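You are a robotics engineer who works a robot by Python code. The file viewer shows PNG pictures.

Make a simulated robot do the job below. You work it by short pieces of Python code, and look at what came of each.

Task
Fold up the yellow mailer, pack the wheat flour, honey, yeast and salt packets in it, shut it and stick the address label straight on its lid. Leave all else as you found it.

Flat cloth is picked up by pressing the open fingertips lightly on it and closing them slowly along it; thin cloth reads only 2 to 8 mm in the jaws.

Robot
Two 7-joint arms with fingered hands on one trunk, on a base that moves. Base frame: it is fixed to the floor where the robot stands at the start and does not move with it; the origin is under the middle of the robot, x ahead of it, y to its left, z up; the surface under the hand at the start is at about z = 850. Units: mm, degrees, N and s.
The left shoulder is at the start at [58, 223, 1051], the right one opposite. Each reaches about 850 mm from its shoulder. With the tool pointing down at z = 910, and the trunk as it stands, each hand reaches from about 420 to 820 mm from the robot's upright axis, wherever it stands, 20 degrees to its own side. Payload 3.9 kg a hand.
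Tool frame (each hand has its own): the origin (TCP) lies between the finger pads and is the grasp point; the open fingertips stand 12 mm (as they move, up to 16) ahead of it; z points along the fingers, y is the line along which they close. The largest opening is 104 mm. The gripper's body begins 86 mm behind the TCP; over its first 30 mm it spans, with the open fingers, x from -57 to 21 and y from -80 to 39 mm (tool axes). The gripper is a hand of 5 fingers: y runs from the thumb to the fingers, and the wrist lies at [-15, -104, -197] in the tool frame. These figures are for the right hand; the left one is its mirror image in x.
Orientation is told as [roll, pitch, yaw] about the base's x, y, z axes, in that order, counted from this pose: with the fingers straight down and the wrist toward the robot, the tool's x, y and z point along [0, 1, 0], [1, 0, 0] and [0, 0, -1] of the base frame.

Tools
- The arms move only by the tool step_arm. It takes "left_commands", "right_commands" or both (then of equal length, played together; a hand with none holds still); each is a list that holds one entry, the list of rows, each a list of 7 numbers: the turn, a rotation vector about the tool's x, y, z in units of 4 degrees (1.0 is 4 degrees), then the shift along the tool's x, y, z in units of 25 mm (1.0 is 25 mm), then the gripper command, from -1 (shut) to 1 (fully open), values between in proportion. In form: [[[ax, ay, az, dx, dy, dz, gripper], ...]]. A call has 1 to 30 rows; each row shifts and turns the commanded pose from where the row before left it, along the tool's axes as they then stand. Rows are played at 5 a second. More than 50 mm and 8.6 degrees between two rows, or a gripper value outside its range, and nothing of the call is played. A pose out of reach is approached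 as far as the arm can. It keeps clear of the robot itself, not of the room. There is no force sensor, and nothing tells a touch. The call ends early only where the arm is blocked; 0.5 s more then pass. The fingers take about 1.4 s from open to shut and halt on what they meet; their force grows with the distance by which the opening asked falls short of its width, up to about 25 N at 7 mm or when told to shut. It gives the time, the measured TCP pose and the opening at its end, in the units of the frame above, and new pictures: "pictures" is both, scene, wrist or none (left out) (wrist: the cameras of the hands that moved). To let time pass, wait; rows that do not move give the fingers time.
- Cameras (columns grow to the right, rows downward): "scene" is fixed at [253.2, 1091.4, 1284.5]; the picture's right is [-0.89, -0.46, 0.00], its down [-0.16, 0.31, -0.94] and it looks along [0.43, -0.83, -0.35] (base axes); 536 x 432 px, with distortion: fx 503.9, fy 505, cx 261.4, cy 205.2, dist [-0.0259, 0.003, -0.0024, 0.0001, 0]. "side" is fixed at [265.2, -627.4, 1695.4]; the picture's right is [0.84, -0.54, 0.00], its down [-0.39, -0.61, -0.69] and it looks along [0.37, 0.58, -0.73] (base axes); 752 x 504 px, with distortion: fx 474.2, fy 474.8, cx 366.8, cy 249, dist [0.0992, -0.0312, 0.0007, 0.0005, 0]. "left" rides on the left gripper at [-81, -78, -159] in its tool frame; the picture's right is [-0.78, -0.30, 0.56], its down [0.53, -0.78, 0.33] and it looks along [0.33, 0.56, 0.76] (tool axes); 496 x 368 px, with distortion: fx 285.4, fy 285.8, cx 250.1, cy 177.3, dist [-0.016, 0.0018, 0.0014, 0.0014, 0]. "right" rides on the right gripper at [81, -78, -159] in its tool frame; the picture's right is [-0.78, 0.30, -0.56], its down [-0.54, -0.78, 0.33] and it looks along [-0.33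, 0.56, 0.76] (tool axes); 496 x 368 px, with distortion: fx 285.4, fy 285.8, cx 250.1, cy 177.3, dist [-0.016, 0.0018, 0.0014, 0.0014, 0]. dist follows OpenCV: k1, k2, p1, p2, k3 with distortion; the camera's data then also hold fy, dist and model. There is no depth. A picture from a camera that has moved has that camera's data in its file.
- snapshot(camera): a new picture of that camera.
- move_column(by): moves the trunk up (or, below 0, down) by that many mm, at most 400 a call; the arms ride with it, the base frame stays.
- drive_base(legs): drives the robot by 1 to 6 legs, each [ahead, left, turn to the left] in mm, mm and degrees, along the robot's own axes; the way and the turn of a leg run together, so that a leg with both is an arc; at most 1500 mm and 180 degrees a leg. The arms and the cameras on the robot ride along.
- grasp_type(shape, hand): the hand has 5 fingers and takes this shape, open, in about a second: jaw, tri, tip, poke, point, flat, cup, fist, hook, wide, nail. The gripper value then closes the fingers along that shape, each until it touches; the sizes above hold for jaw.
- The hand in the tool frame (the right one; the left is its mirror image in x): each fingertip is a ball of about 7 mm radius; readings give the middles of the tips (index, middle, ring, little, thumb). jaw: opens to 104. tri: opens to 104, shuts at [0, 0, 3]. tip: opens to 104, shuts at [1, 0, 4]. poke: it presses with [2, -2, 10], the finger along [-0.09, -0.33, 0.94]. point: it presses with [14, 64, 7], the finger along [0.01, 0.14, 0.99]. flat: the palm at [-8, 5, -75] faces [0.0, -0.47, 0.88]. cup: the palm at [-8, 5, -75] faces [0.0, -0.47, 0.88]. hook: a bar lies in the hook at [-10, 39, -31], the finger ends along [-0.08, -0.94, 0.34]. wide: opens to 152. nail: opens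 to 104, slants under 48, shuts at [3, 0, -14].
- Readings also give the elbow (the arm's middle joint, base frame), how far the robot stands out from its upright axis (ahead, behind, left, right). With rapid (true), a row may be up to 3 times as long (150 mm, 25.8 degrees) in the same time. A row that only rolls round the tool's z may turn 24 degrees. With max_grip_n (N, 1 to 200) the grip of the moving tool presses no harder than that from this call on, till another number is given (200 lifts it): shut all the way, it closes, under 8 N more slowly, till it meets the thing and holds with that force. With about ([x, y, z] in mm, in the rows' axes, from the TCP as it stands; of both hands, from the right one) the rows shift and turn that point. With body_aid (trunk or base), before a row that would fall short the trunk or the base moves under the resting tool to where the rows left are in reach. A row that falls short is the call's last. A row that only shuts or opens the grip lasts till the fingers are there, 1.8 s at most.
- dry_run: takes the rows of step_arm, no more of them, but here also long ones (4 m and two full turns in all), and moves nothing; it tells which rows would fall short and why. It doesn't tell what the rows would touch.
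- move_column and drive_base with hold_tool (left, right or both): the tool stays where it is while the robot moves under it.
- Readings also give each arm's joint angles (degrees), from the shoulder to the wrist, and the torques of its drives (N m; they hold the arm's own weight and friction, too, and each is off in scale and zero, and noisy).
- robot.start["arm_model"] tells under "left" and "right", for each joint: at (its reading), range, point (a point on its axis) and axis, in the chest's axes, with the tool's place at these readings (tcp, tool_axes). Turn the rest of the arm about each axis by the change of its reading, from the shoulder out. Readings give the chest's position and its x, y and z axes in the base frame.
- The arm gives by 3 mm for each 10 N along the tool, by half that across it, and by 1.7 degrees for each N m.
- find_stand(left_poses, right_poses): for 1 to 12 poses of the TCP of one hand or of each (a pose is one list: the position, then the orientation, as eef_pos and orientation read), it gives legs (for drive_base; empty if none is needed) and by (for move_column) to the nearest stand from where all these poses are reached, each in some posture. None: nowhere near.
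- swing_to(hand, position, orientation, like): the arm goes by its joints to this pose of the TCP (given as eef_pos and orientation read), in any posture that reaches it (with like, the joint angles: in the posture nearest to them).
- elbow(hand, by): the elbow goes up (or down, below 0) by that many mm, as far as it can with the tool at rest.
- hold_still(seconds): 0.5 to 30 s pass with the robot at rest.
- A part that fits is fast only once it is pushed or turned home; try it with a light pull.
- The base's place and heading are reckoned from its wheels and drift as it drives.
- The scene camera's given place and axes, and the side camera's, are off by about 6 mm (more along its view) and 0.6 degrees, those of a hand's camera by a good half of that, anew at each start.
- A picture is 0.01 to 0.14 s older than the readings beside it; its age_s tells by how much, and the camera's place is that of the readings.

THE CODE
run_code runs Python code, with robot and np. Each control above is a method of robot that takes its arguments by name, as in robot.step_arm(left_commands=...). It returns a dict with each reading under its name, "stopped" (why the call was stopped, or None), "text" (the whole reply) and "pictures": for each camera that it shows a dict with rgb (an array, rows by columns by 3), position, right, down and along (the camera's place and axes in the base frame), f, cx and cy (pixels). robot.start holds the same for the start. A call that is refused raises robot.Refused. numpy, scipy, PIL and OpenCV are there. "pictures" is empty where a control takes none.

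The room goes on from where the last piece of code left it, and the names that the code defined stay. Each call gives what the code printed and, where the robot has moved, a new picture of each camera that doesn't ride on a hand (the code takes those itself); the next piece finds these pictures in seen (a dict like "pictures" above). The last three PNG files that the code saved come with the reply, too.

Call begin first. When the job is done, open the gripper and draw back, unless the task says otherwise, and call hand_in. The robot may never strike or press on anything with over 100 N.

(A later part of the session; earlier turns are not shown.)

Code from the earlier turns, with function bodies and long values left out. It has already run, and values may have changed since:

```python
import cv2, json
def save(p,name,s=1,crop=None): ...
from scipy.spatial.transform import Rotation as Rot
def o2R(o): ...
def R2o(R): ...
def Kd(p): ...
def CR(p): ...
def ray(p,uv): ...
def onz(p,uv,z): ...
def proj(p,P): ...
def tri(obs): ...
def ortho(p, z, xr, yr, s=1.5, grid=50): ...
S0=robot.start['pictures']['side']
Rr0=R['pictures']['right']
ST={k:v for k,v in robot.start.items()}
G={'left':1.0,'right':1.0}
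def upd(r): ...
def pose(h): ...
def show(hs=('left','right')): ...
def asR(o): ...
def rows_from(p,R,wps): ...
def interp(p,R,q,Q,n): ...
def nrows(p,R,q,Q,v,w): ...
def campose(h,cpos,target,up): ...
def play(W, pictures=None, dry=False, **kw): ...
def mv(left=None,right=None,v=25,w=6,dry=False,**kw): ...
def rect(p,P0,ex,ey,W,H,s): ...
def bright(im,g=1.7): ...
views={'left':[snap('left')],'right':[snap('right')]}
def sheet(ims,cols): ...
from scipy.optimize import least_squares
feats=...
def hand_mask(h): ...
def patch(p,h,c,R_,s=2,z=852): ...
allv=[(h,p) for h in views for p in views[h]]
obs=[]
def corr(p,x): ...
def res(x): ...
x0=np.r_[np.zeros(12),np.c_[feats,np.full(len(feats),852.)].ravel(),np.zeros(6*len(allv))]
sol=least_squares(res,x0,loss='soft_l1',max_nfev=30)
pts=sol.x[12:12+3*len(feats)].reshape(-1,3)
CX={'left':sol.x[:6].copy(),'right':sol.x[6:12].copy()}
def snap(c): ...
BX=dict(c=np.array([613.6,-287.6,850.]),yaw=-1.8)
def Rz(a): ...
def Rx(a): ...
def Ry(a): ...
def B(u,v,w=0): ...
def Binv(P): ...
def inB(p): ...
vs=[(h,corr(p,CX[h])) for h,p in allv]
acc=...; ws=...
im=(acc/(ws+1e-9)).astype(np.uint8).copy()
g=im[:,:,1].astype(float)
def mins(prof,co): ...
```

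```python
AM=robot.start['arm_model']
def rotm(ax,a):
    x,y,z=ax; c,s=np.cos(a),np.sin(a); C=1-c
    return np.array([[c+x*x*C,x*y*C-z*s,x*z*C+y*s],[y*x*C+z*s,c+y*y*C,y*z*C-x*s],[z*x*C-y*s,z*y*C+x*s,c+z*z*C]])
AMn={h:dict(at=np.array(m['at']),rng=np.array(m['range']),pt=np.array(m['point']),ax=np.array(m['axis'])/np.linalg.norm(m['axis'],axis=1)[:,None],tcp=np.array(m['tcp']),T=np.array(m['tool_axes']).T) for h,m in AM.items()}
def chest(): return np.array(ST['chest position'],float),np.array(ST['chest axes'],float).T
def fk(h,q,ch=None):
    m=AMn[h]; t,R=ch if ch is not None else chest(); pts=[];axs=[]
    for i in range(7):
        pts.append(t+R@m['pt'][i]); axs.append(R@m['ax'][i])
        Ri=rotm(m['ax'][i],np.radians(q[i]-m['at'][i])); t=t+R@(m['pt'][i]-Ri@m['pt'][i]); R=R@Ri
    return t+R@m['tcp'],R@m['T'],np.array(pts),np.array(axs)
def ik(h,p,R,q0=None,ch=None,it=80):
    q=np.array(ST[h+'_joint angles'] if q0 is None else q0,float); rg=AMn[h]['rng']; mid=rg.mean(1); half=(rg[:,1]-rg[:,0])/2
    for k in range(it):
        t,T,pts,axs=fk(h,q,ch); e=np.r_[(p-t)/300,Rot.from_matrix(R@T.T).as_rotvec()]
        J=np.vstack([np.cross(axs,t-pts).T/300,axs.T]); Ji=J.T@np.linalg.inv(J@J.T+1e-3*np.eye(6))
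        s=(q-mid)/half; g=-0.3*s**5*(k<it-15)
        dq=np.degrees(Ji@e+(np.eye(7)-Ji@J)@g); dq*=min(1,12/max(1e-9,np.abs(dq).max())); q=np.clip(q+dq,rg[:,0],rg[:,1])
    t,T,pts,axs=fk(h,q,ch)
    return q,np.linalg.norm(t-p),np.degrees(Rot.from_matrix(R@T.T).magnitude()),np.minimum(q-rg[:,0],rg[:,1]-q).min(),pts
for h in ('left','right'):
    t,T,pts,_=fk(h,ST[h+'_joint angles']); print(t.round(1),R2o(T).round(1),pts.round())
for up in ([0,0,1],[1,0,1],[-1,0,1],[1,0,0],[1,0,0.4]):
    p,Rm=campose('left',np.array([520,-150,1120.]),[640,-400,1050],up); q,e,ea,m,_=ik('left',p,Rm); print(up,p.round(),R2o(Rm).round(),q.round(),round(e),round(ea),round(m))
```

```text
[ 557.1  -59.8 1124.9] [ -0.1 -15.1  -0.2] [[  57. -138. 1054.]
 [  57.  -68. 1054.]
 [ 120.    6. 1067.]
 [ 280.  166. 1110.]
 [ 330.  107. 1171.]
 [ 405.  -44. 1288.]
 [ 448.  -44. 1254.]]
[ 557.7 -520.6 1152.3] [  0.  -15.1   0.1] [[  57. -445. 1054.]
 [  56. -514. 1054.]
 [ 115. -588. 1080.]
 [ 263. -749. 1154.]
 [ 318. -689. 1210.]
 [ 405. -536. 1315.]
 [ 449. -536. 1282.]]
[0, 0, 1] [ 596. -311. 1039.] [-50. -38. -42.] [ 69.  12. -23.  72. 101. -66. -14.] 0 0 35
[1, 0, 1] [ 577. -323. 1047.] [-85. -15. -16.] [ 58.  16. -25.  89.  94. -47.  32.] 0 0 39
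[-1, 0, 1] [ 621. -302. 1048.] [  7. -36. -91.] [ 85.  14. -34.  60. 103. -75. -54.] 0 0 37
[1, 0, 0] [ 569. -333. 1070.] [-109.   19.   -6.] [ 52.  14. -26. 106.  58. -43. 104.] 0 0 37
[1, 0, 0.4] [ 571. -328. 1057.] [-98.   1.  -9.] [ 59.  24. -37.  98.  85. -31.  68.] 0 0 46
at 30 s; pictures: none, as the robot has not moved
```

```python
CMD={h:pose(h) for h in ('left','right')}
CMD['right']=(np.array([560,-520,1150.]),o2R([0,-15,0])); CMD['left']=(np.array([559.4,-59,1121.5]),o2R([0,-15.1,0]))
def play(W,pictures=None,dry=False,**kw):
    n=max(len(w) for w in W.values())
    for h in W: W[h]=list(W[h])+[W[h][-1]]*(n-len(W[h]))
    r=None
    for i in range(0,n,30):
        a={h+'_commands':[rows_from(*CMD[h],w[i:i+30])] for h,w in W.items()}
        if dry:
            r=robot.dry_run(**a); print(r['text'][:600]); return r
        r=upd(robot.step_arm(**a,**kw))
        for h,w in W.items(): l=w[min(n,i+30)-1]; G[h]=l[2]; CMD[h]=(np.array(l[0]),np.array(l[1]))
        first=r['text'].split('time:')[0].strip()
        if r['stopped'] or first:
            print('NOTE',r['stopped'],first)
        if r['stopped']:
            for h in W: CMD[h]=pose(h)
            break
    return r
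def mv(left=None,right=None,v=25,w=6,dry=False,quiet=False,**kw):
    T={h:t for h,t in (('left',left),('right',right)) if t is not None}; n=1; D={}
    for h,t in T.items():
        p,R=CMD[h]; q=p if t[0] is None else np.array(t[0],float); Q=R if (len(t)<2 or t[1] is None) else asR(t[1]); g=G[h] if len(t)<3 or t[2] is None else t[2]
        D[h]=(p,R,q,Q,g); n=max(n,nrows(p,R,q,Q,v,w))
    if dry: n=min(n,30)
    W={h:[(a,b,d[4]) for a,b in interp(*d[:4],n)] for h,d in D.items()}
    r=play(W,dry=dry,**kw)
    if not dry and not quiet:
        for h,d in D.items():
            p,R=pose(h); print('  err',h,(p-d[2]).round(1),Rot.from_matrix(R@d[3].T).as_rotvec(degrees=True).round(1))
    return r
def shape(h,s):
    r=upd(robot.grasp_type(shape=s,hand=h)); G[h]=1.0; return r
p,Rm=campose('left',np.array([560,-170,1110.]),[740,-400,1040],[0.3,0,1]); print(p,R2o(Rm))
mv(right=([660,-480,1040],[0,0,0])); mv(left=(p,Rm)); show()
hs={}
for s in ['jaw','tip','nail','poke','point','flat','hook','fist']:
    shape('right',s); a=snap('left'); hs[s,1]=(a,pose('right'),ST['right_fingertips']); print(s,ST['right_width'],ST['right_fingertips'])
    if s in('jaw','tip','nail','hook','point','poke','flat'):
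        mv(right=(None,None,-1),quiet=True); hs[s,-1]=(snap('left'),pose('right'),ST['right_fingertips']); print('   shut',ST['right_width'],ST['right_fingertips'])
save(sheet([hs[k][0] for k in list(hs)[:6]],3),'h1.png');save(sheet([hs[k][0] for k in list(hs)[6:]],3),'h2.png')
```

```text
[ 663.54171542 -316.73860041 1031.74569457] [-63.9706256  -32.85000129 -18.44933722]
  err right [-1.3 -1.9  0.1] [-0.1  0.   0. ]
  err left [-0.2  0.2  0.8] [0.  0.5 0.3]
left [663.3, -316.5, 1032.5] [-64.1, -32.4, -18.1] w 0.0 J [71.4, 17.0, -36.2, 69.0, 106.0, -42.1, -3.1] elb [343.7, 19.9, 922.9]
right [660.2, -481.3, 1040.5] [0.0, -0.1, 0.0] w 0.0 J [113.2, 32.6, -78.7, 73.5, 71.7, -82.9, 39.9] elb [332.7, -675.4, 1128.3]
t 35.3 stopped None
jaw 97.7 [[6.4, 54.9, 3.4], [-11.2, 55.8, 4.8], [-28.5, 55.6, 2.6], [-43.0, 53.3, -16.9], [0.2, -56.5, 1.4]]
   shut 11.2 [[6.6, 38.7, 3.9], [-11.0, 2.9, 4.2], [-28.4, 2.6, 0.1], [-41.8, 6.3, -11.4], [1.1, -3.3, 3.1]]
tip 98.7 [[-0.3, 56.8, 3.5], [-8.6, -5.3, -45.9], [-24.4, -8.9, -50.7], [-35.3, -9.7, -58.0], [-0.4, -56.1, 2.4]]
   shut 65.9 [[0.2, 53.8, 3.6], [-9.1, -4.3, -48.1], [-24.9, -7.1, -55.1], [-36.1, -8.0, -61.2], [-0.2, -21.8, 2.8]]
nail 98.1 [[-0.1, 58.9, 2.0], [-9.1, -4.3, -48.1], [-24.9, -7.1, -55.1], [-36.1, -8.0, -61.2], [-0.1, -57.3, 1.7]]
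   shut 19.7 [[4.4, 6.2, -13.5], [-9.1, -4.3, -48.1], [-24.9, -7.1, -55.1], [-36.9, -7.8, -61.8], [1.3, -29.0, -14.9]]
poke 0.0 [[1.9, 4.3, 4.2], [-8.6, -3.4, -41.7], [-25.3, -7.6, -50.7], [-38.5, -8.0, -56.7], [11.7, -0.3, -38.1]]
   shut 0.0 [[3.3, 0.4, 3.1], [-9.0, -3.6, -47.7], [-25.6, -6.6, -55.3], [-37.6, -9.5, -61.2], [7.1, -4.8, -40.9]]
point 0.0 [[14.7, 64.1, -0.1], [-9.6, -7.2, -54.8], [-24.6, -11.4, -55.7], [-38.6, -11.1, -61.1], [18.3, 33.3, -27.1]]
   shut 0.0 [[14.2, 63.0, -1.3], [-10.1, -7.2, -57.5], [-24.8, -9.9, -62.2], [-36.9, -10.8, -66.3], [18.1, 30.5, -27.8]]
flat 0.0 [[11.5, 94.0, -22.7], [-9.5, 102.4, -15.1], [-31.7, 93.6, -20.2], [-56.1, 64.7, -27.1], [41.2, 56.3, -48.7]]
   shut 96.0 [[12.2, 95.8, -24.6], [-12.0, 106.1, -19.5], [-31.9, 98.3, -24.1], [-55.7, 74.6, -35.4], [41.6, 56.2, -46.1]]
hook 40.0 [[8.1, 33.0, -15.9], [-9.9, 37.9, -10.2], [-28.4, 34.9, -12.6], [-48.1, 24.7, -28.9], [49.0, 50.0, -42.5]]
   shut 0.8 [[8.3, 3.0, -54.5], [-9.5, 2.9, -55.2], [-27.5, -0.3, -56.2], [-44.5, -1.5, -60.6], [38.9, 53.2, -44.0]]
fist 0.0 [[5.6, -5.1, -56.5], [-10.0, -7.9, -53.3], [-25.4, -11.3, -59.6], [-36.6, -10.6, -60.7], [20.8, 20.5, -19.7]]
at 66 s; pictures: scene, side, h1.png, h2.png
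```

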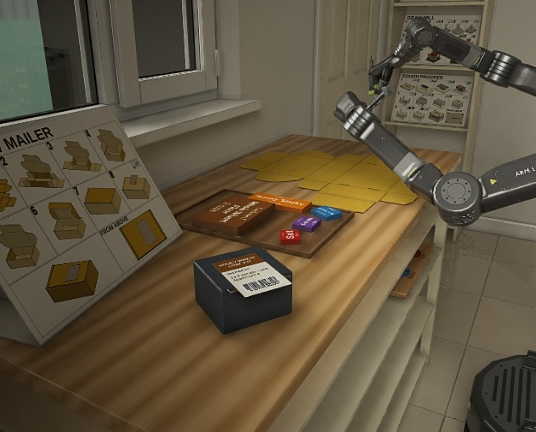

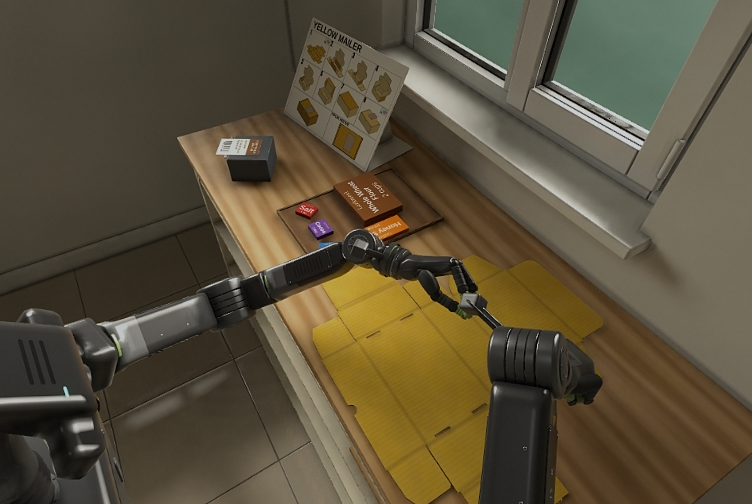

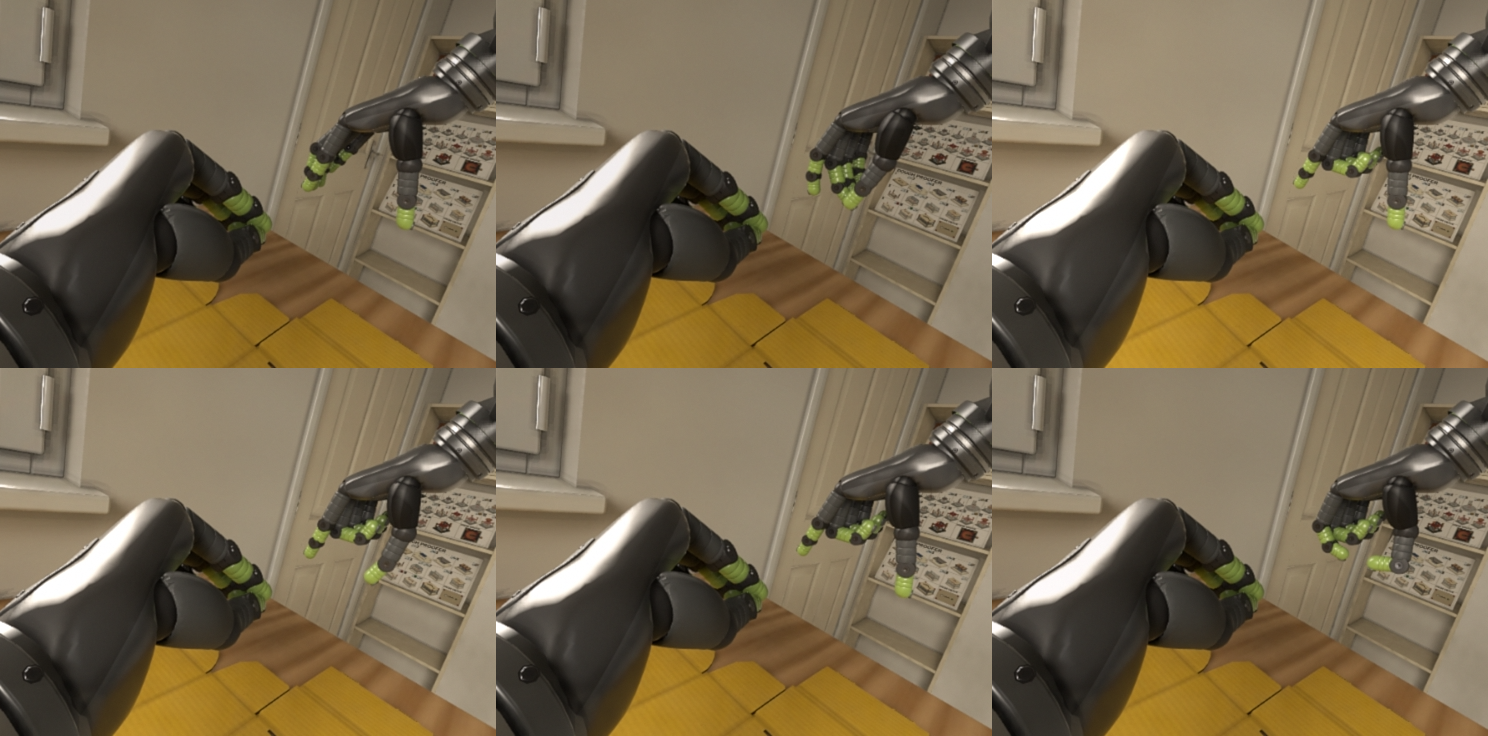

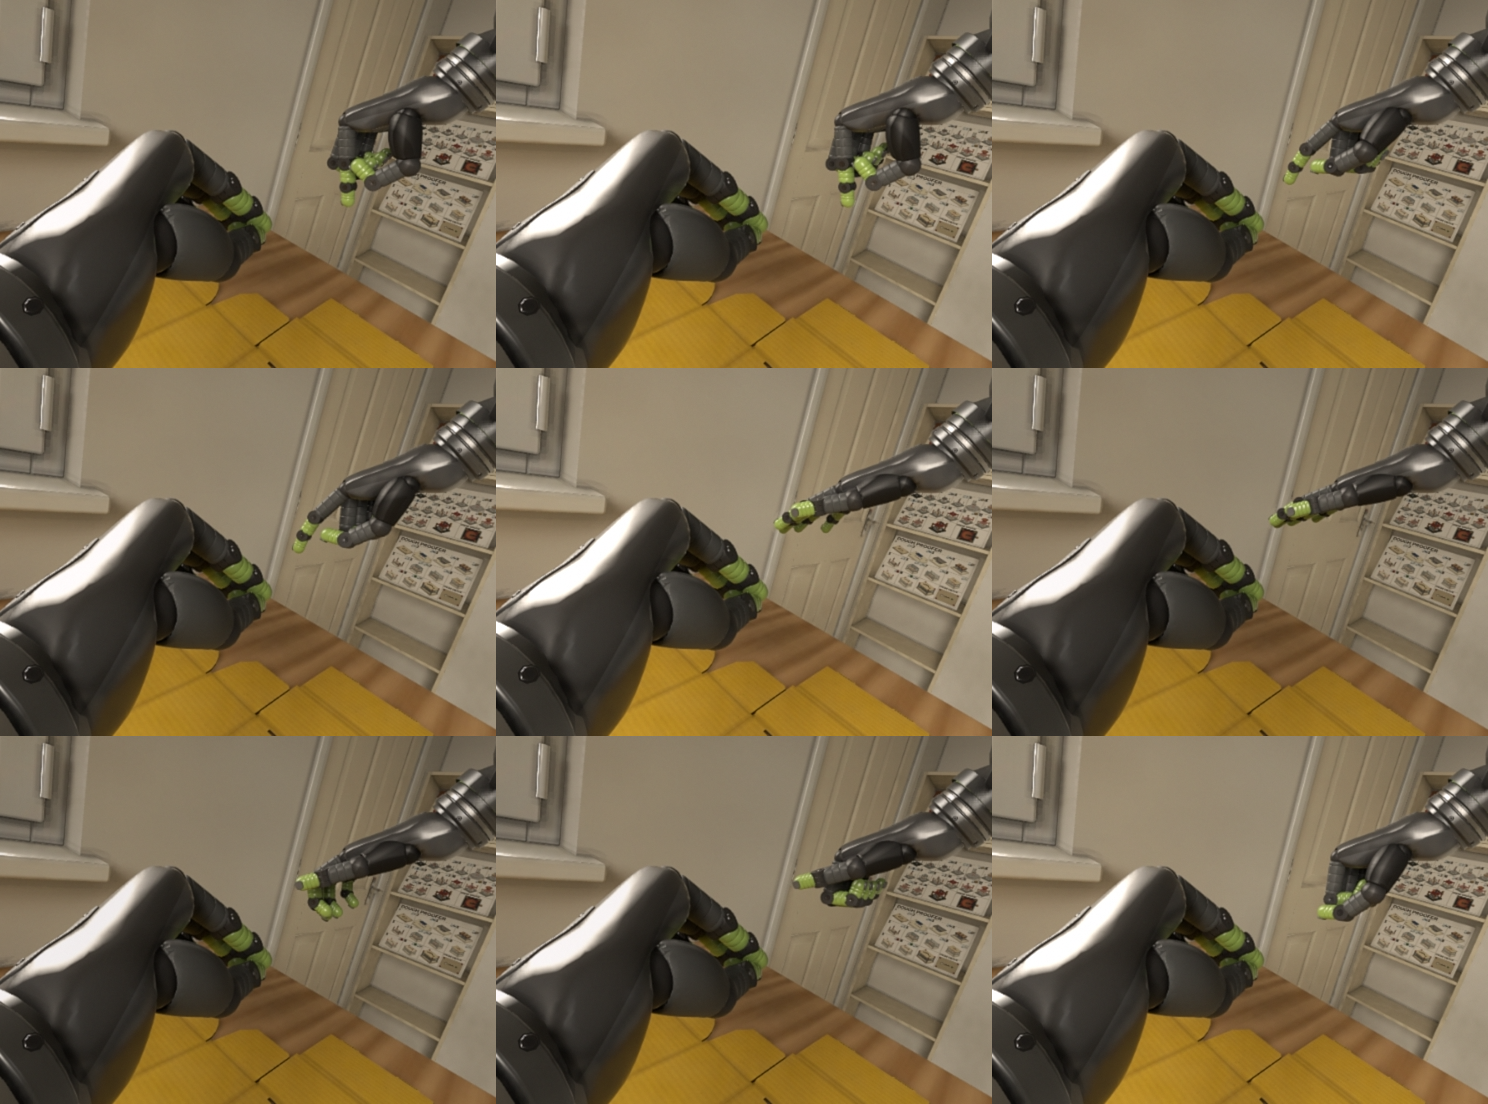

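```python
def prof(a,ps,x=0,s=2):
    p,R=ps; im=rect(a,p+R@np.array([x,130,-220.]),-R[:,1],R[:,2],280,250,s).copy()
    for y in range(-140,131,20):
        c_=int((130-y)*s); cv2.line(im,(c_,0),(c_,im.shape[0]),(0,255,255) if y==0 else (110,110,110),1) if False else None
    ov=im.copy()
    for y in range(-140,131,20): c_=int((130-y)*s); cv2.line(ov,(c_,0),(c_,im.shape[0]),(0,255,255),1); cv2.putText(im,str(y),(c_-8,10),0,0.3,(255,255,255),1)
    for z in range(-220,31,20): r_=int((z+220)*s); cv2.line(ov,(0,r_),(im.shape[1],r_),(0,255,255),1); cv2.putText(im,str(z),(0,r_),0,0.3,(255,255,255),1)
    return cv2.addWeighted(ov,0.2,bright(im,1.3),0.8,0)
def wait(t=0.5): return upd(robot.hold_still(seconds=t))
def grip(h,g,n=8,**kw):
    r=play({h:[(CMD[h][0],CMD[h][1],g)]*n},**kw); return r
ims=[]
for s,g in [('jaw',1),('jaw',-1),('nail',-0.3),('nail',-1),('tip',-1),('poke',1)]:
    if ST['right_shape']!=s: shape('right',s)
    for k in range(2):
        grip('right',g,6); print(s,g,ST['time'],ST['right_width'],ST['right_fingertips'])
    a=snap('left'); hs[s,g]=(a,pose('right'),ST['right_fingertips']); ims.append(prof(a,pose('right')))
save(sheet(ims,3),'h1.png')
save(sheet([prof(*hs[k][:2],x=x) for k,x in [(('point',-1),14),(('flat',-1),10),(('hook',1),8),(('fist',1),8)]],2),'h2.png')
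```

```text
jaw 1 68.2 96.9 [[6.2, 59.4, 2.3], [-10.1, 59.0, 3.9], [-28.2, 60.0, -0.1], [-42.0, 54.3, -18.5], [0.3, -59.6, 2.2]]
jaw 1 69.4 96.9 [[6.2, 59.4, 2.3], [-10.1, 59.0, 3.9], [-28.2, 60.0, -0.1], [-42.0, 54.3, -18.5], [0.3, -59.6, 2.2]]
jaw -1 74.1 0.0 [[6.3, 4.5, 3.8], [-10.2, 3.6, 3.2], [-27.4, 3.7, 0.2], [-43.4, 7.0, -12.0], [-0.6, -0.4, 1.7]]
jaw -1 75.4 0.0 [[6.3, 4.5, 3.8], [-10.2, 3.6, 3.2], [-27.4, 3.7, 0.2], [-43.4, 7.0, -12.0], [-0.6, -0.4, 1.7]]
nail -0.3 78.7 36.8 [[1.4, 26.0, -14.3], [-8.8, -4.0, -47.0], [-25.5, -7.0, -56.4], [-35.1, -8.0, -62.4], [0.7, -25.5, -14.8]]
nail -0.3 80.0 36.8 [[1.4, 26.0, -14.3], [-8.8, -4.0, -47.0], [-25.5, -7.0, -56.4], [-35.1, -8.0, -62.4], [0.7, -25.5, -14.8]]
nail -1 83.2 0.1 [[4.4, 2.3, -14.6], [-7.2, -2.6, -56.3], [-23.8, -7.5, -64.0], [-35.7, -6.8, -69.6], [3.1, -6.1, -15.1]]
nail -1 84.5 0.1 [[4.4, 2.3, -14.6], [-8.2, -1.8, -59.5], [-25.0, -3.9, -66.0], [-37.1, -5.9, -69.9], [3.1, -6.1, -15.1]]
tip -1 90.2 0.2 [[1.3, 1.5, 3.7], [-7.8, -3.1, -55.5], [-24.8, -7.2, -63.3], [-36.1, -7.5, -69.3], [-4.3, -4.8, 2.1]]
tip -1 91.5 0.2 [[1.3, 1.5, 3.7], [-8.1, -2.2, -59.7], [-24.4, -4.0, -66.2], [-37.3, -5.0, -71.2], [-4.3, -4.8, 2.1]]
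poke 1 94.5 0.2 [[1.0, 0.5, 3.3], [-8.8, -3.5, -46.8], [-25.1, -7.8, -55.2], [-37.2, -8.9, -61.0], [6.2, -3.0, -41.1]]
poke 1 95.8 0.2 [[1.0, 0.5, 3.3], [-8.8, -3.5, -46.8], [-25.1, -7.8, -55.2], [-37.2, -8.9, -61.0], [6.2, -3.0, -41.1]]
at 96 s; pictures: scene, side, h1.png, h2.png
```

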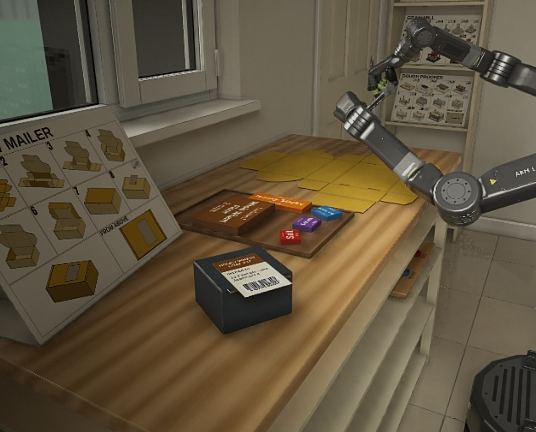

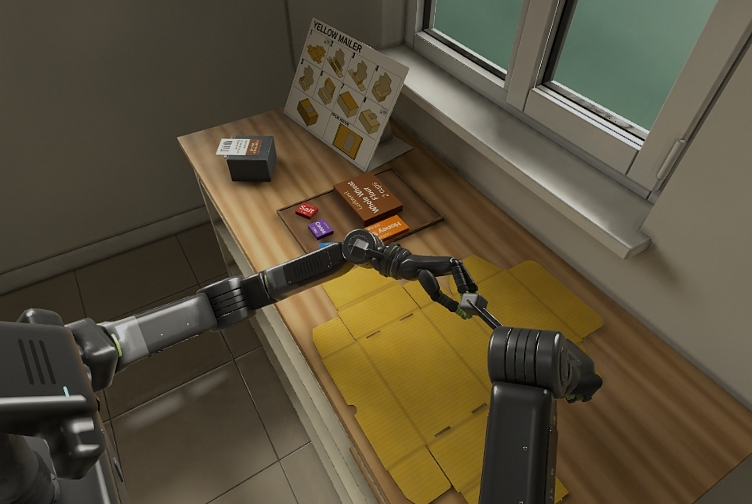

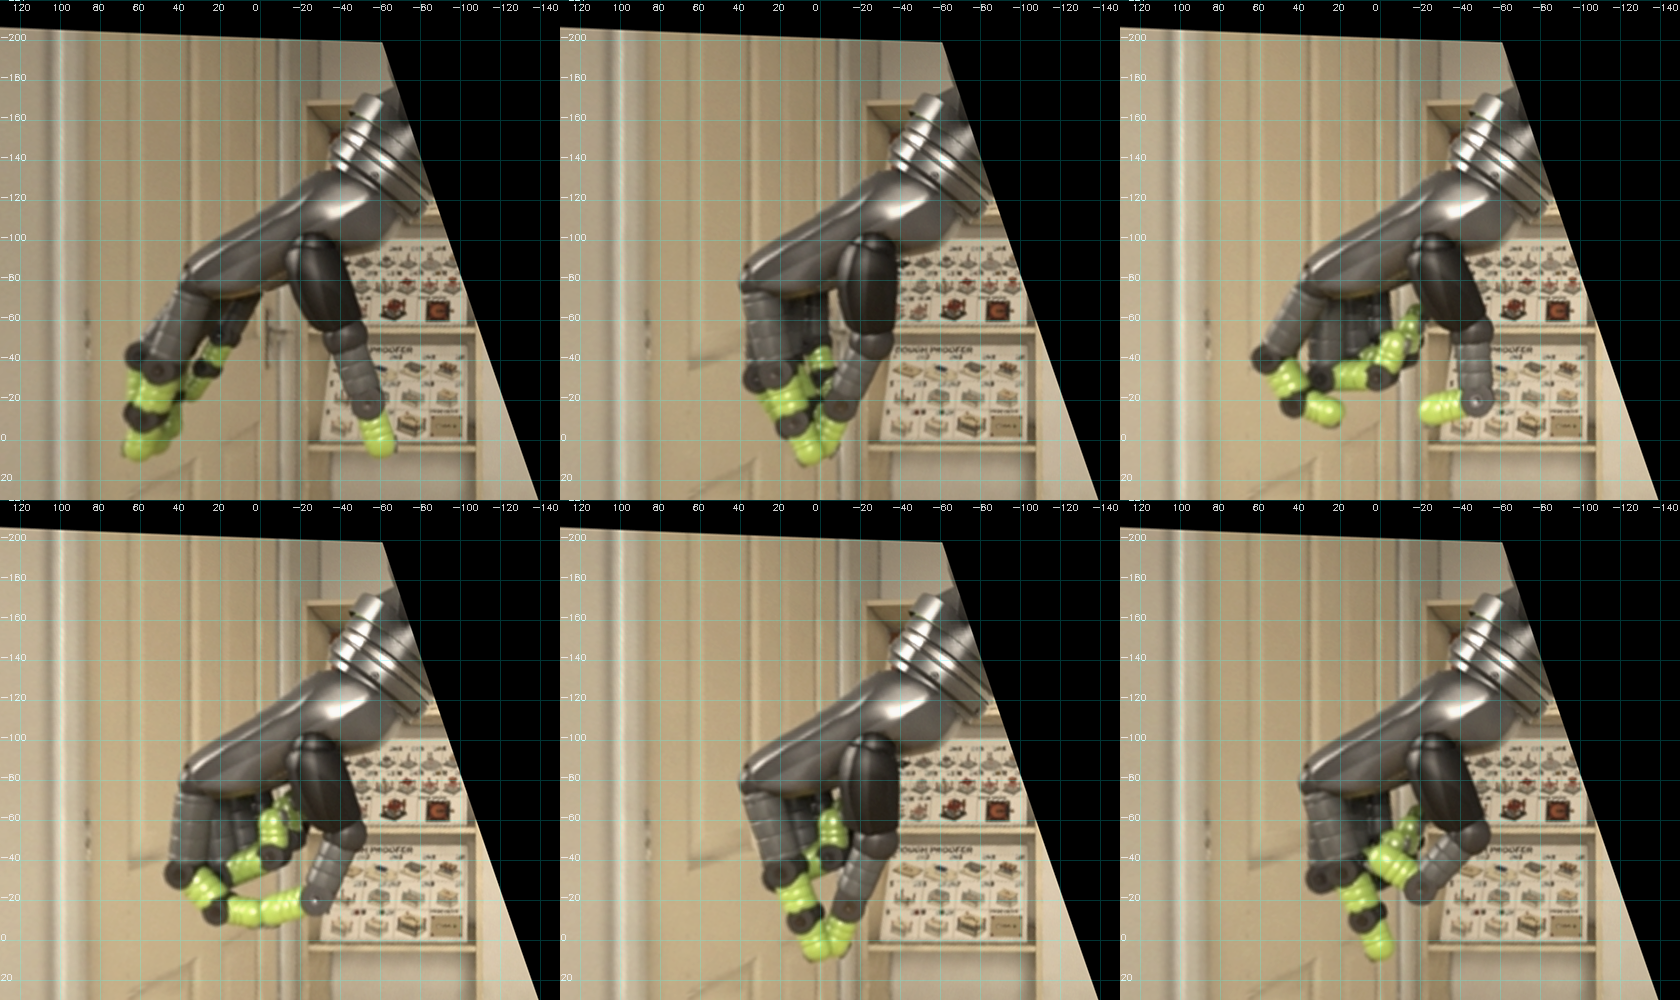

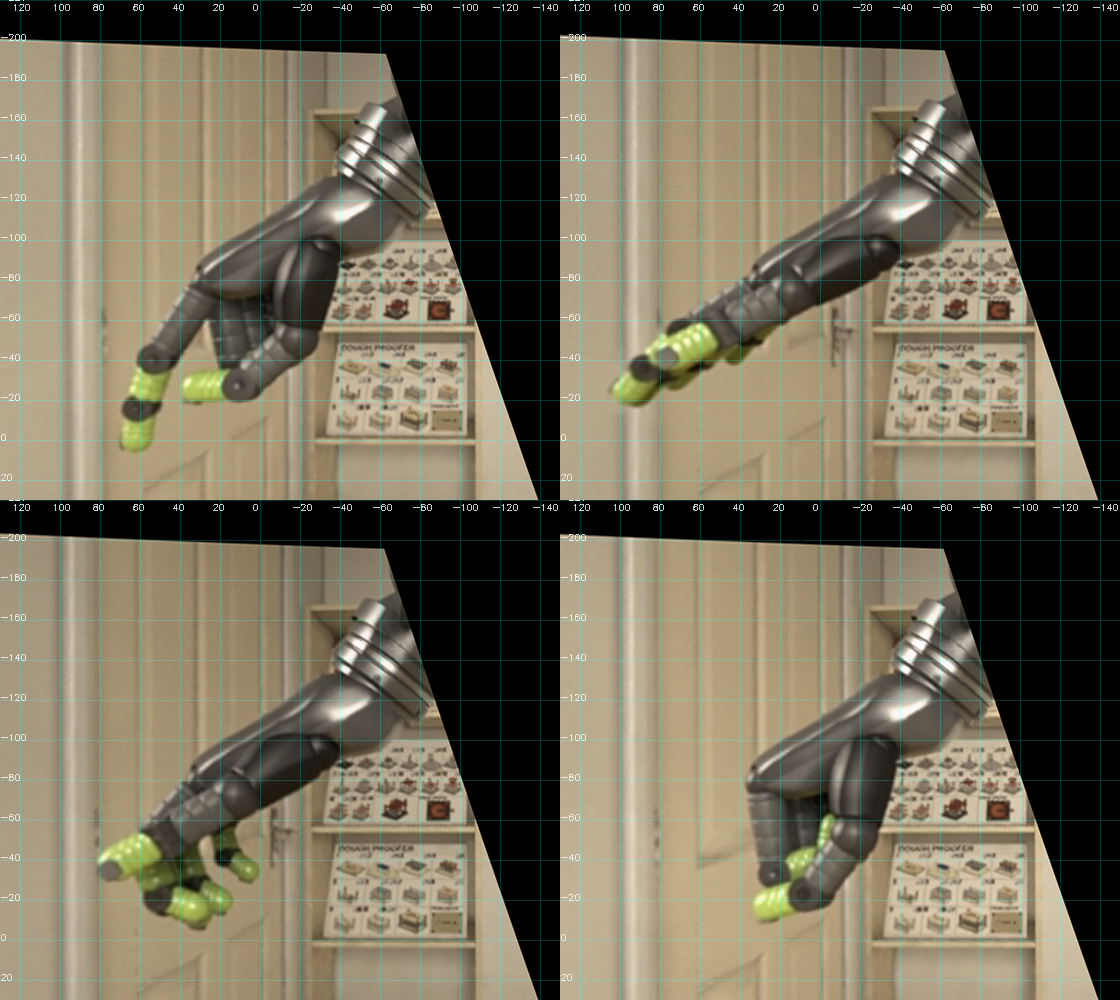

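```python
print('sill corner',tri([(S0,(627,257)),(Rr0,(385,95))]),tri([(S0,(624,246)),(Rr0,(390,89))]))
print('table',onz(vs[5][1],[(267,137),(222,368)],850).round(), onz(S0,[(751,412),(178,138),(382,503)],850).round())
mv(left=([560,-100,1100],[-10,-10,-30]),right=([600,-500,1100],[0,-10,0]))
ch0=chest()
def chk(h,p,o,dx=0,dz=0,q0=None):
    q,e,ea,m,pts=ik(h,np.array(p,float),asR(o),q0=q0 if q0 is not None else [100,50,-55,95,75,-85,30],ch=(chest()[0]+[dx,0,dz],chest()[1]))
    return f"{h[0]} {np.round(p)} {np.round(R2o(asR(o)))} e{e:.0f}/{ea:.0f} m{m:.0f} q{q.round()} elb{pts[3].round()}"
for dx in (0,80):
    print('dx',dx)
    for h,p,o in [('left',B(10,40,12),[0,0,-90]),('left',B(10,40,12),[0,0,-60]),('left',B(-150,0,0),[0,-15,0]),('right',B(-140,-40,-5),[0,-10,0]),('right',B(0,-270,0),[0,0,90]),('right',B(120,-180,0),[0,0,90]),('right',B(250,-170,0),[0,0,90]),('right',B(250,-170,0),[0,0,60]),('right',B(380,-60,0),[0,0,0]),('right',B(0,-120,40),[0,0,90]),('right',B(80,-150,160),[60,0,0])]:
        print(chk(h,p,o,dx))
```

```text
sill corner (array([1023.59188877, -371.28496954, 1003.38326357]), [array([-1.1,  3.2]), array([ 1.4, -2.9])]) (array([1017.10197609, -359.61657085, 1024.28369929]), [array([-1.4,  4.3]), array([ 1.9, -4. ])])
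table [[1060. -698.  850.]
 [ 504. -689.  850.]] [[1058. -661.  850.]
 [ 469.  759.  850.]
 [ 417. -438.  850.]]
  err left [-1.2  0.8 -0.5] [-0.1  0.2  0.2]
  err right [-1.2 -0.5  0.3] [-0.1  0.1 -0. ]
dx 0
l [ 626. -249.  862.] [  0.   0. -90.] e0/0 m33 q[ 89.  13. -63.  48.  98. -82. -59.] elb[ 374.  -10. 1009.]
l [ 626. -249.  862.] [  0.   0. -60.] e0/0 m45 q[ 87.  22. -66.  70.  83. -68. -17.] elb[359.  39. 996.]
l [ 464. -284.  850.] [  0. -15.   0.] e0/0 m20 q[ 102.   20. -101.  124.   36.  -95.  107.] elb[ 369.   24. 1065.]
r [ 473. -324.  845.] [  0. -10.   0.] e0/0 m20 q[100.  26. -98. 124.  40. -91. 100.] elb[ 357. -639. 1057.]
r [ 606. -558.  850.] [ 0.  0. 90.] e0/0 m24 q[ 88.  37. -64.  51. 107. -91. -77.] elb[ 322. -698. 1009.]
r [ 729. -472.  850.] [ 0.  0. 90.] e50/3 m0 q[ 98.   6. -52.   2.  87. -90. -94.] elb[ 382. -532. 1061.]
r [ 859. -466.  850.] [ 0.  0. 90.] e164/8 m12 q[ 95.   9. -57.  14.  91. -84. -85.] elb[ 380. -552. 1040.]
r [ 859. -466.  850.] [ 0.  0. 60.] e125/4 m2 q[ 96.   4. -56.   4.  88. -68. -67.] elb[ 382. -521. 1045.]
r [ 992. -361.  850.] [0. 0. 0.] e220/6 m0 q[ 92. -10. -78.   2.  61. -45.  17.] elb[ 372. -441. 1019.]
r [ 610. -409.  890.] [ 0.  0. 90.] e0/0 m30 q[ 91.  25. -65.  57. 104. -85. -59.] elb[ 357. -636. 1020.]
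r [ 690. -441. 1010.] [60.  0.  0.] e0/0 m54 q[ 77.  33. -35.  69.  87. -61.  38.] elb[ 320. -682.  962.]
dx 80
l [ 626. -249.  862.] [  0.   0. -90.] e0/0 m39 q[ 86.  27. -67.  79.  99. -76. -42.] elb[429.  62. 992.]
l [ 626. -249.  862.] [  0.   0. -60.] e0/0 m49 q[ 86.  32. -70.  94.  80. -66.  -2.] elb[415.  91. 994.]
l [ 464. -284.  850.] [  0. -15.   0.] e0/0 m7 q[ 113.   11. -109.  137.   45. -101.  128.] elb[ 452.  -23. 1123.]
r [ 473. -324.  845.] [  0. -10.   0.] e0/0 m7 q[ 109.   20. -106.  137.   45.  -97.  119.] elb[ 444. -610. 1103.]
r [ 606. -558.  850.] [ 0.  0. 90.] e0/0 m30 q[ 81.  53. -63.  80. 111. -85. -65.] elb[ 339. -764.  998.]
r [ 729. -472.  850.] [ 0.  0. 90.] e0/0 m25 q[ 90.  21. -61.  35. 100. -90. -77.] elb[ 444. -613. 1016.]
r [ 859. -466.  850.] [ 0.  0. 90.] e96/5 m0 q[ 98.   5. -57.   2.  92. -88. -93.] elb[ 462. -526. 1060.]
r [ 859. -466.  850.] [ 0.  0. 60.] e53/2 m12 q[ 94.   9. -56.  14.  87. -72. -62.] elb[ 460. -550. 1036.]
r [ 992. -361.  850.] [0. 0. 0.] e140/4 m0 q[ 94. -10. -77.   2.  61. -48.  18.] elb[ 452. -436. 1029.]
r [ 610. -409.  890.] [ 0.  0. 90.] e0/0 m35 q[ 88.  38. -66.  85. 105. -80. -45.] elb[ 400. -700. 1008.]
r [ 690. -441. 1010.] [60.  0.  0.] e0/0 m52 q[ 70.  46. -37.  92.  88. -56.  52.] elb[ 348. -741.  952.]
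at 98 s; pictures: scene, side
```

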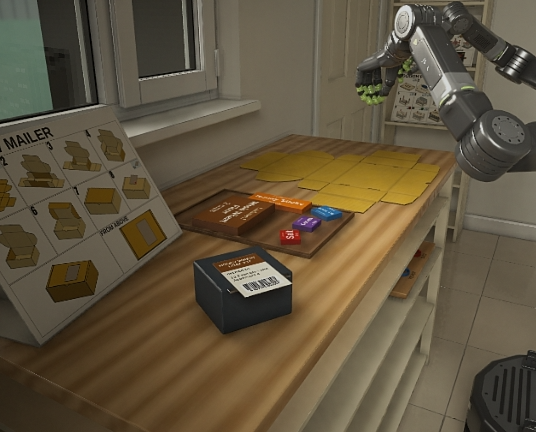

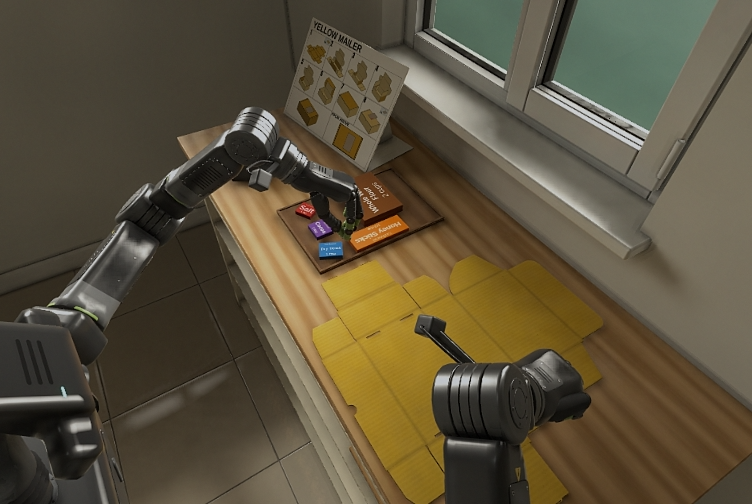

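```python
def tips(h):
    p,R=pose(h); return p+np.array(ST[h+'_fingertips'])@R.T
shape('left','jaw')
mv(left=(B(10,25,70),[0,0,-75],1)); mv(left=(B(10,25,22),None,1),v=12); wait(0.5)
def probe(h,d,n,step=1.0):
    for i in range(n):
        mv(**{h:(CMD[h][0]+np.array(d)*step,)},quiet=True); wait(0.5)
        print(CMD[h][0].round(1),'err',(pose(h)[0]-CMD[h][0]).round(1),'tipz',tips(h)[:,2].round(1),ST[h+'_joint torques'])
probe('left',[0,0,-1],8,1.5)
print(ST['left_fingertips'])
save(snap('left'),'l.png',2)
```

```text
err left [-2.2 -2.1  0.7] [0.  0.3 0.2]
  err left [-0.7 -1.5  0.1] [0.  0.3 0.2]
[ 625.  -263.9  870.5] err [-0.9 -1.4 -1.1] tipz [866.7 864.9 869.9 888.3 867.6] [16.2, 0.19, 4.21, 3.33, 0.47, 0.79, 0.04]
[ 625.  -263.9  869. ] err [-0.6  0.3 -0.7] tipz [865.6 863.8 868.8 887.2 866.5] [16.41, 0.01, 4.3, 3.17, 0.46, 0.79, 0.02]
[ 625.  -263.9  867.5] err [-0.8 -2.3 -0.4] tipz [864.4 862.6 867.6 886.  865.3] [16.43, -0.01, 4.0, 3.29, 0.46, 0.82, 0.04]
[ 625.  -263.9  866. ] err [-1.7 -1.3  0.2] tipz [863.5 861.7 866.7 885.1 864.4] [16.49, 0.26, 4.17, 3.27, 0.48, 0.8, 0.02]
[ 625.  -263.9  864.5] err [-1.3 -1.4  1.3] tipz [863.2 861.4 866.5 884.8 863.9] [15.84, 0.68, 4.18, 3.13, 0.45, 0.78, 0.01]
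[ 625.  -263.9  863. ] err [-1.1 -1.4  2.4] tipz [863.  861.3 866.3 884.6 863.3] [14.71, 0.59, 3.4, 3.16, 0.31, 0.61, 0.06]
[ 625.  -263.9  861.5] err [-2.1 -1.   2.8] tipz [862.3 860.6 865.6 883.9 861.8] [13.12, 1.31, 2.64, 2.24, -0.05, 0.52, -0.06]
[ 625.  -263.9  860. ] err [-0.6 -2.2  4.9] tipz [863.  861.3 866.4 884.7 862.3] [13.18, 0.93, 1.93, 1.98, -0.2, 0.37, -0.01]
[[-6.4, 58.7, 2.6], [10.2, 59.5, 4.3], [27.8, 60.2, -0.8], [43.9, 57.0, -19.2], [-0.6, -59.1, 1.9]]
at 112 s; pictures: scene, side, l.png
```

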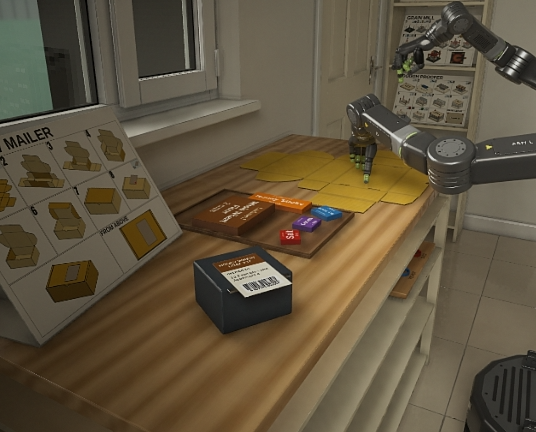

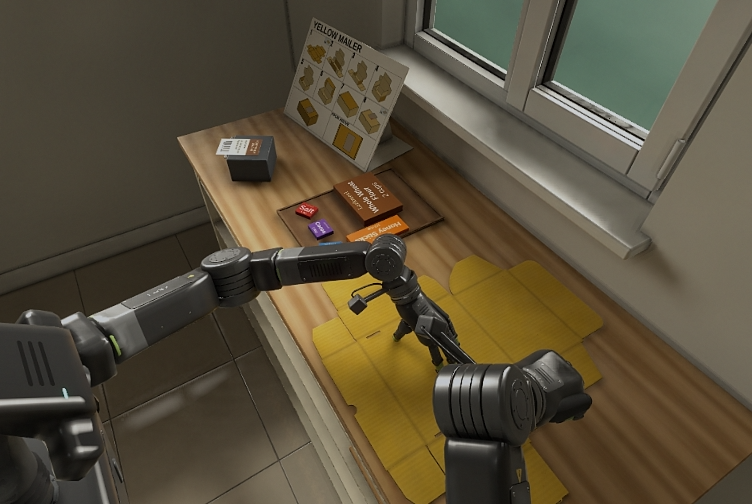

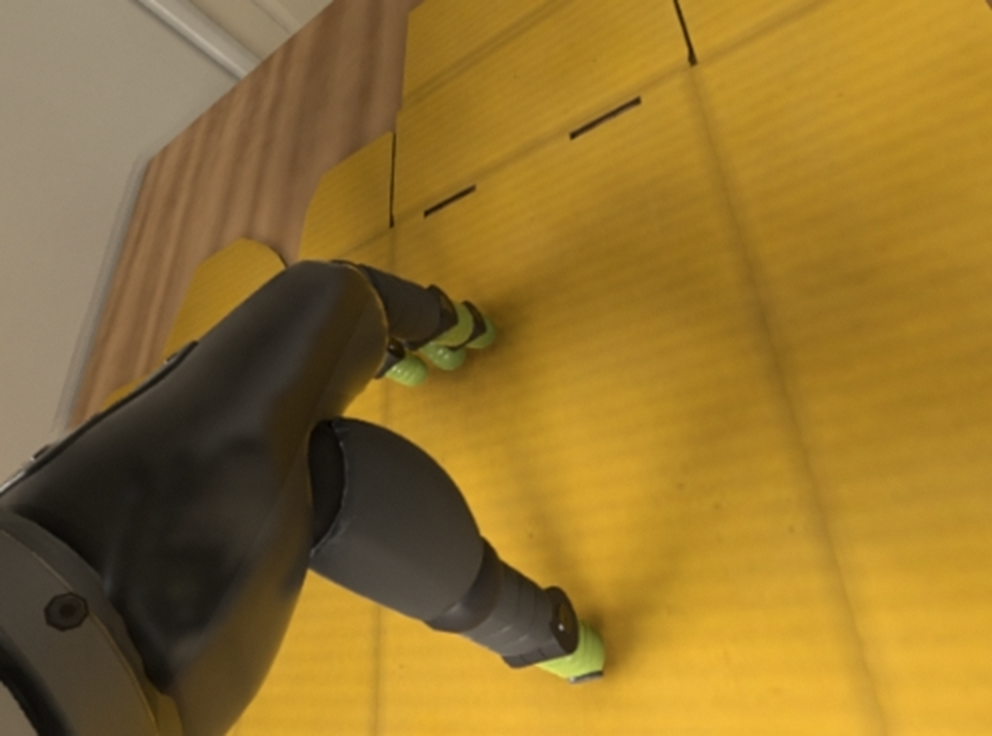

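```python
mv(left=(CMD['left'][0]+Rz(-1.8)@[-50,-50,0],),v=6); wait(0.5)
print(ST['left_fingertips'],ST['left_joint torques'])
mv(right=([540,-520,1050],[15,0,20]))
wait(0.5)
a=snap('left');b=snap('right')
save(ortho(b,854,(350,950),(-700,0),1.5),'o1.png'); save(sheet([a,b],2),'lr.png',1.5)
```

```text
err left [-0.7 -0.4  2.5] [-0.7 -0.3  0.7]
[[-6.4, 58.7, 2.6], [10.2, 59.5, 4.3], [27.8, 60.2, -0.8], [43.9, 57.0, -19.2], [0.3, -59.3, 1.8]] [11.42, -1.14, 1.92, 2.74, 0.46, -0.26, -0.07]
  err right [-1.4 -1.9  0.8] [-0.1 -0.3 -0.1]
at 117 s; pictures: scene, side, o1.png, lr.png
```

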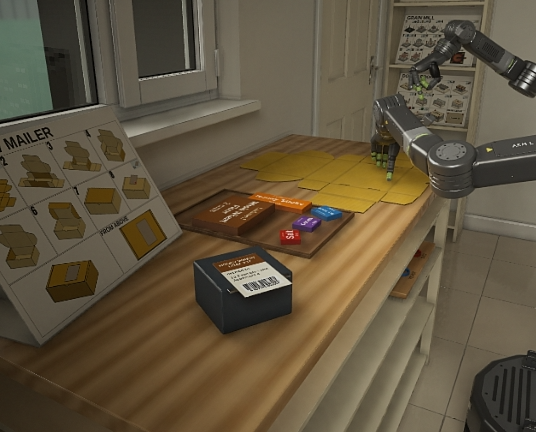

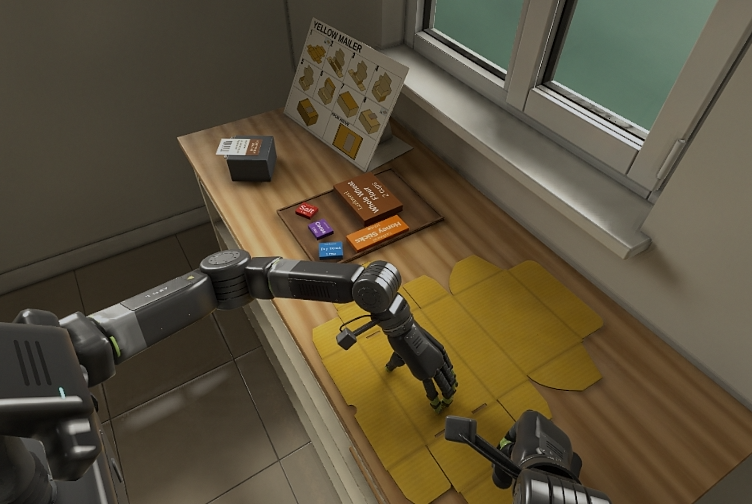

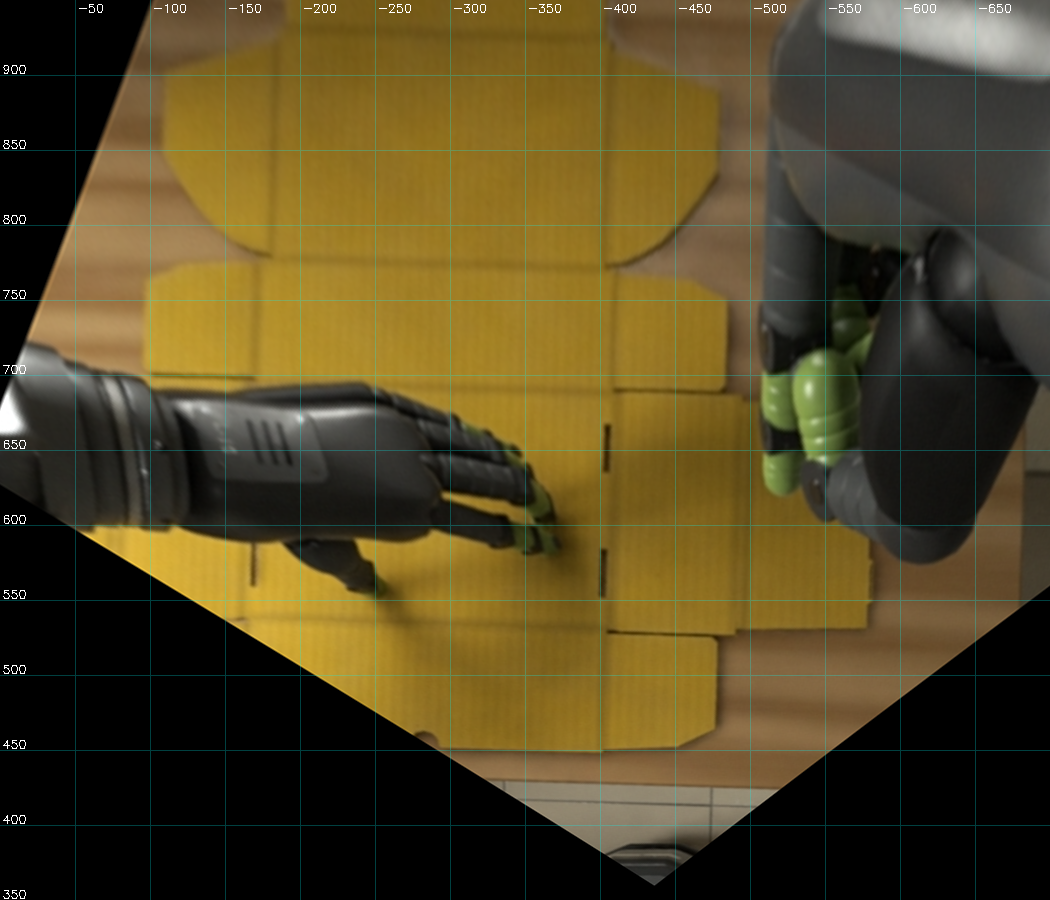

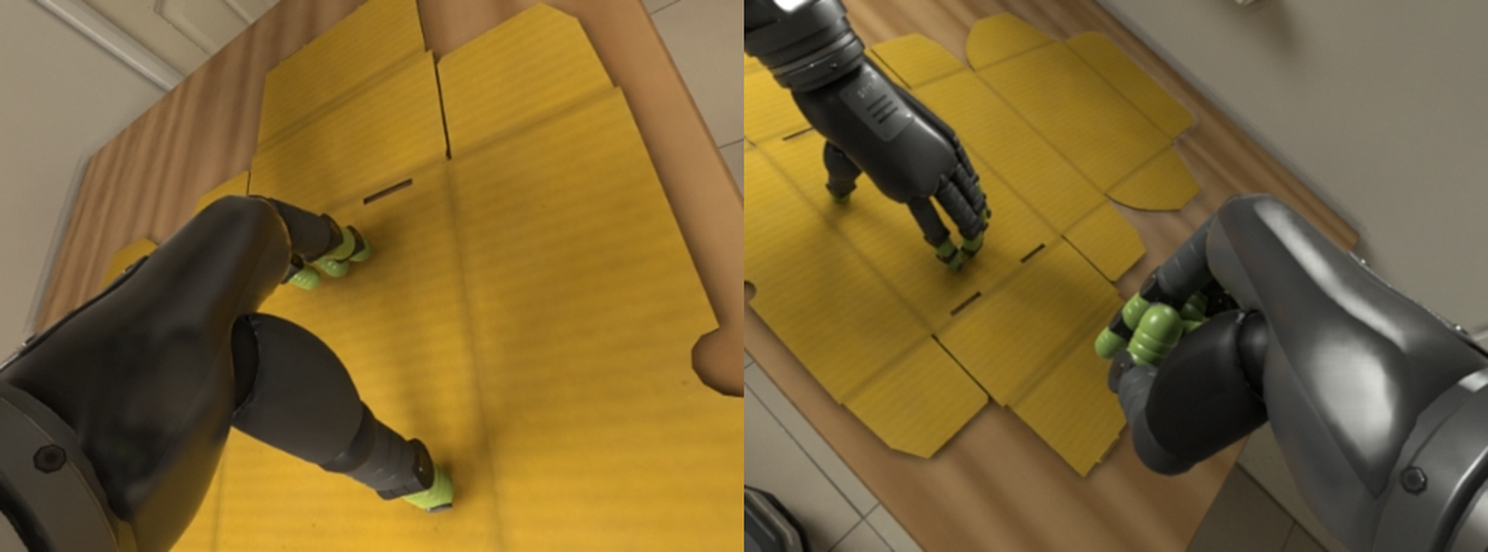

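```python
LOG=[]
def upd(r):
    for k,v in r.items():
        if k not in('pictures',): ST[k]=v
    if 'time' in r: LOG.append({k:v for k,v in r.items() if k not in('pictures','text')})
    return r
BX['c'][2]=851.5
mv(left=(CMD['left'][0]+[0,0,20],)); mv(left=(B(12,45,30),)); mv(left=(B(12,45,9),),v=5); wait(); print(tips('left').round(1))
shape('right','nail'); grip('right',-0.25,6); print(ST['right_fingertips'],ST['right_width'])
mv(right=(B(-170,-70,120),[0,-8,-1.8]))
mv(right=(B(-155,-70,25),[0,-8,-1.8]),v=12); wait(); show()
print(Binv(tips('right')).round(1))
a=snap('left');b=snap('right')
save(sheet([a,b],2),'lr.png',1.5)
uv=proj(b,tips('right')[[0,4]]).mean(0); save(b,'z.png',6,(uv[0]-80,uv[1]-80,uv[0]+80,uv[1]+80))
```

```text
err left [-1.2 -0.4 -0.1] [0.  0.3 0.2]
  err left [-0.1 -0.2 -1. ] [-0.1  0.5  0.2]
  err left [-1.7 -1.4  2.7] [-0.7 -0.2  0.2]
[[ 635.4 -302.5  860.9]
 [ 652.2 -298.4  860.6]
 [ 668.8 -294.9  864.3]
 [ 683.4 -287.4  882.7]
 [ 609.6 -187.4  860.4]]
[[1.3, 26.9, -13.7], [-9.0, -4.2, -46.6], [-25.1, -7.8, -55.2], [-35.5, -8.2, -61.7], [0.6, -29.0, -15.8]] 41.2
  err right [-0.1 -1.3  1. ] [ 0.1 -0.3  0.1]
  err right [ 0.2  0.1 -1. ] [ 0.2 -0.2  0.2]
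left [626.0, -244.0, 863.1] [-0.2, -0.8, -75.0] w 103.6 J [86.2, 19.7, -62.6, 62.1, 91.3, -73.8, -38.6] elb [363.3, 25.5, 993.8]
right [457.3, -353.6, 875.5] [0.2, -8.2, -1.6] w 41.2 J [102.2, 31.2, -92.9, 129.1, 46.4, -94.6, 98.7] elb [342.9, -663.4, 1069.1]
t 131.5 stopped None
[[-130.2  -68.5   41.4]
 [-165.6  -79.1   69.5]
 [-170.3  -95.2   77.4]
 [-171.6 -105.7   83.8]
 [-185.8  -69.4   35.5]]
at 132 s; pictures: scene, side, lr.png, z.png
```

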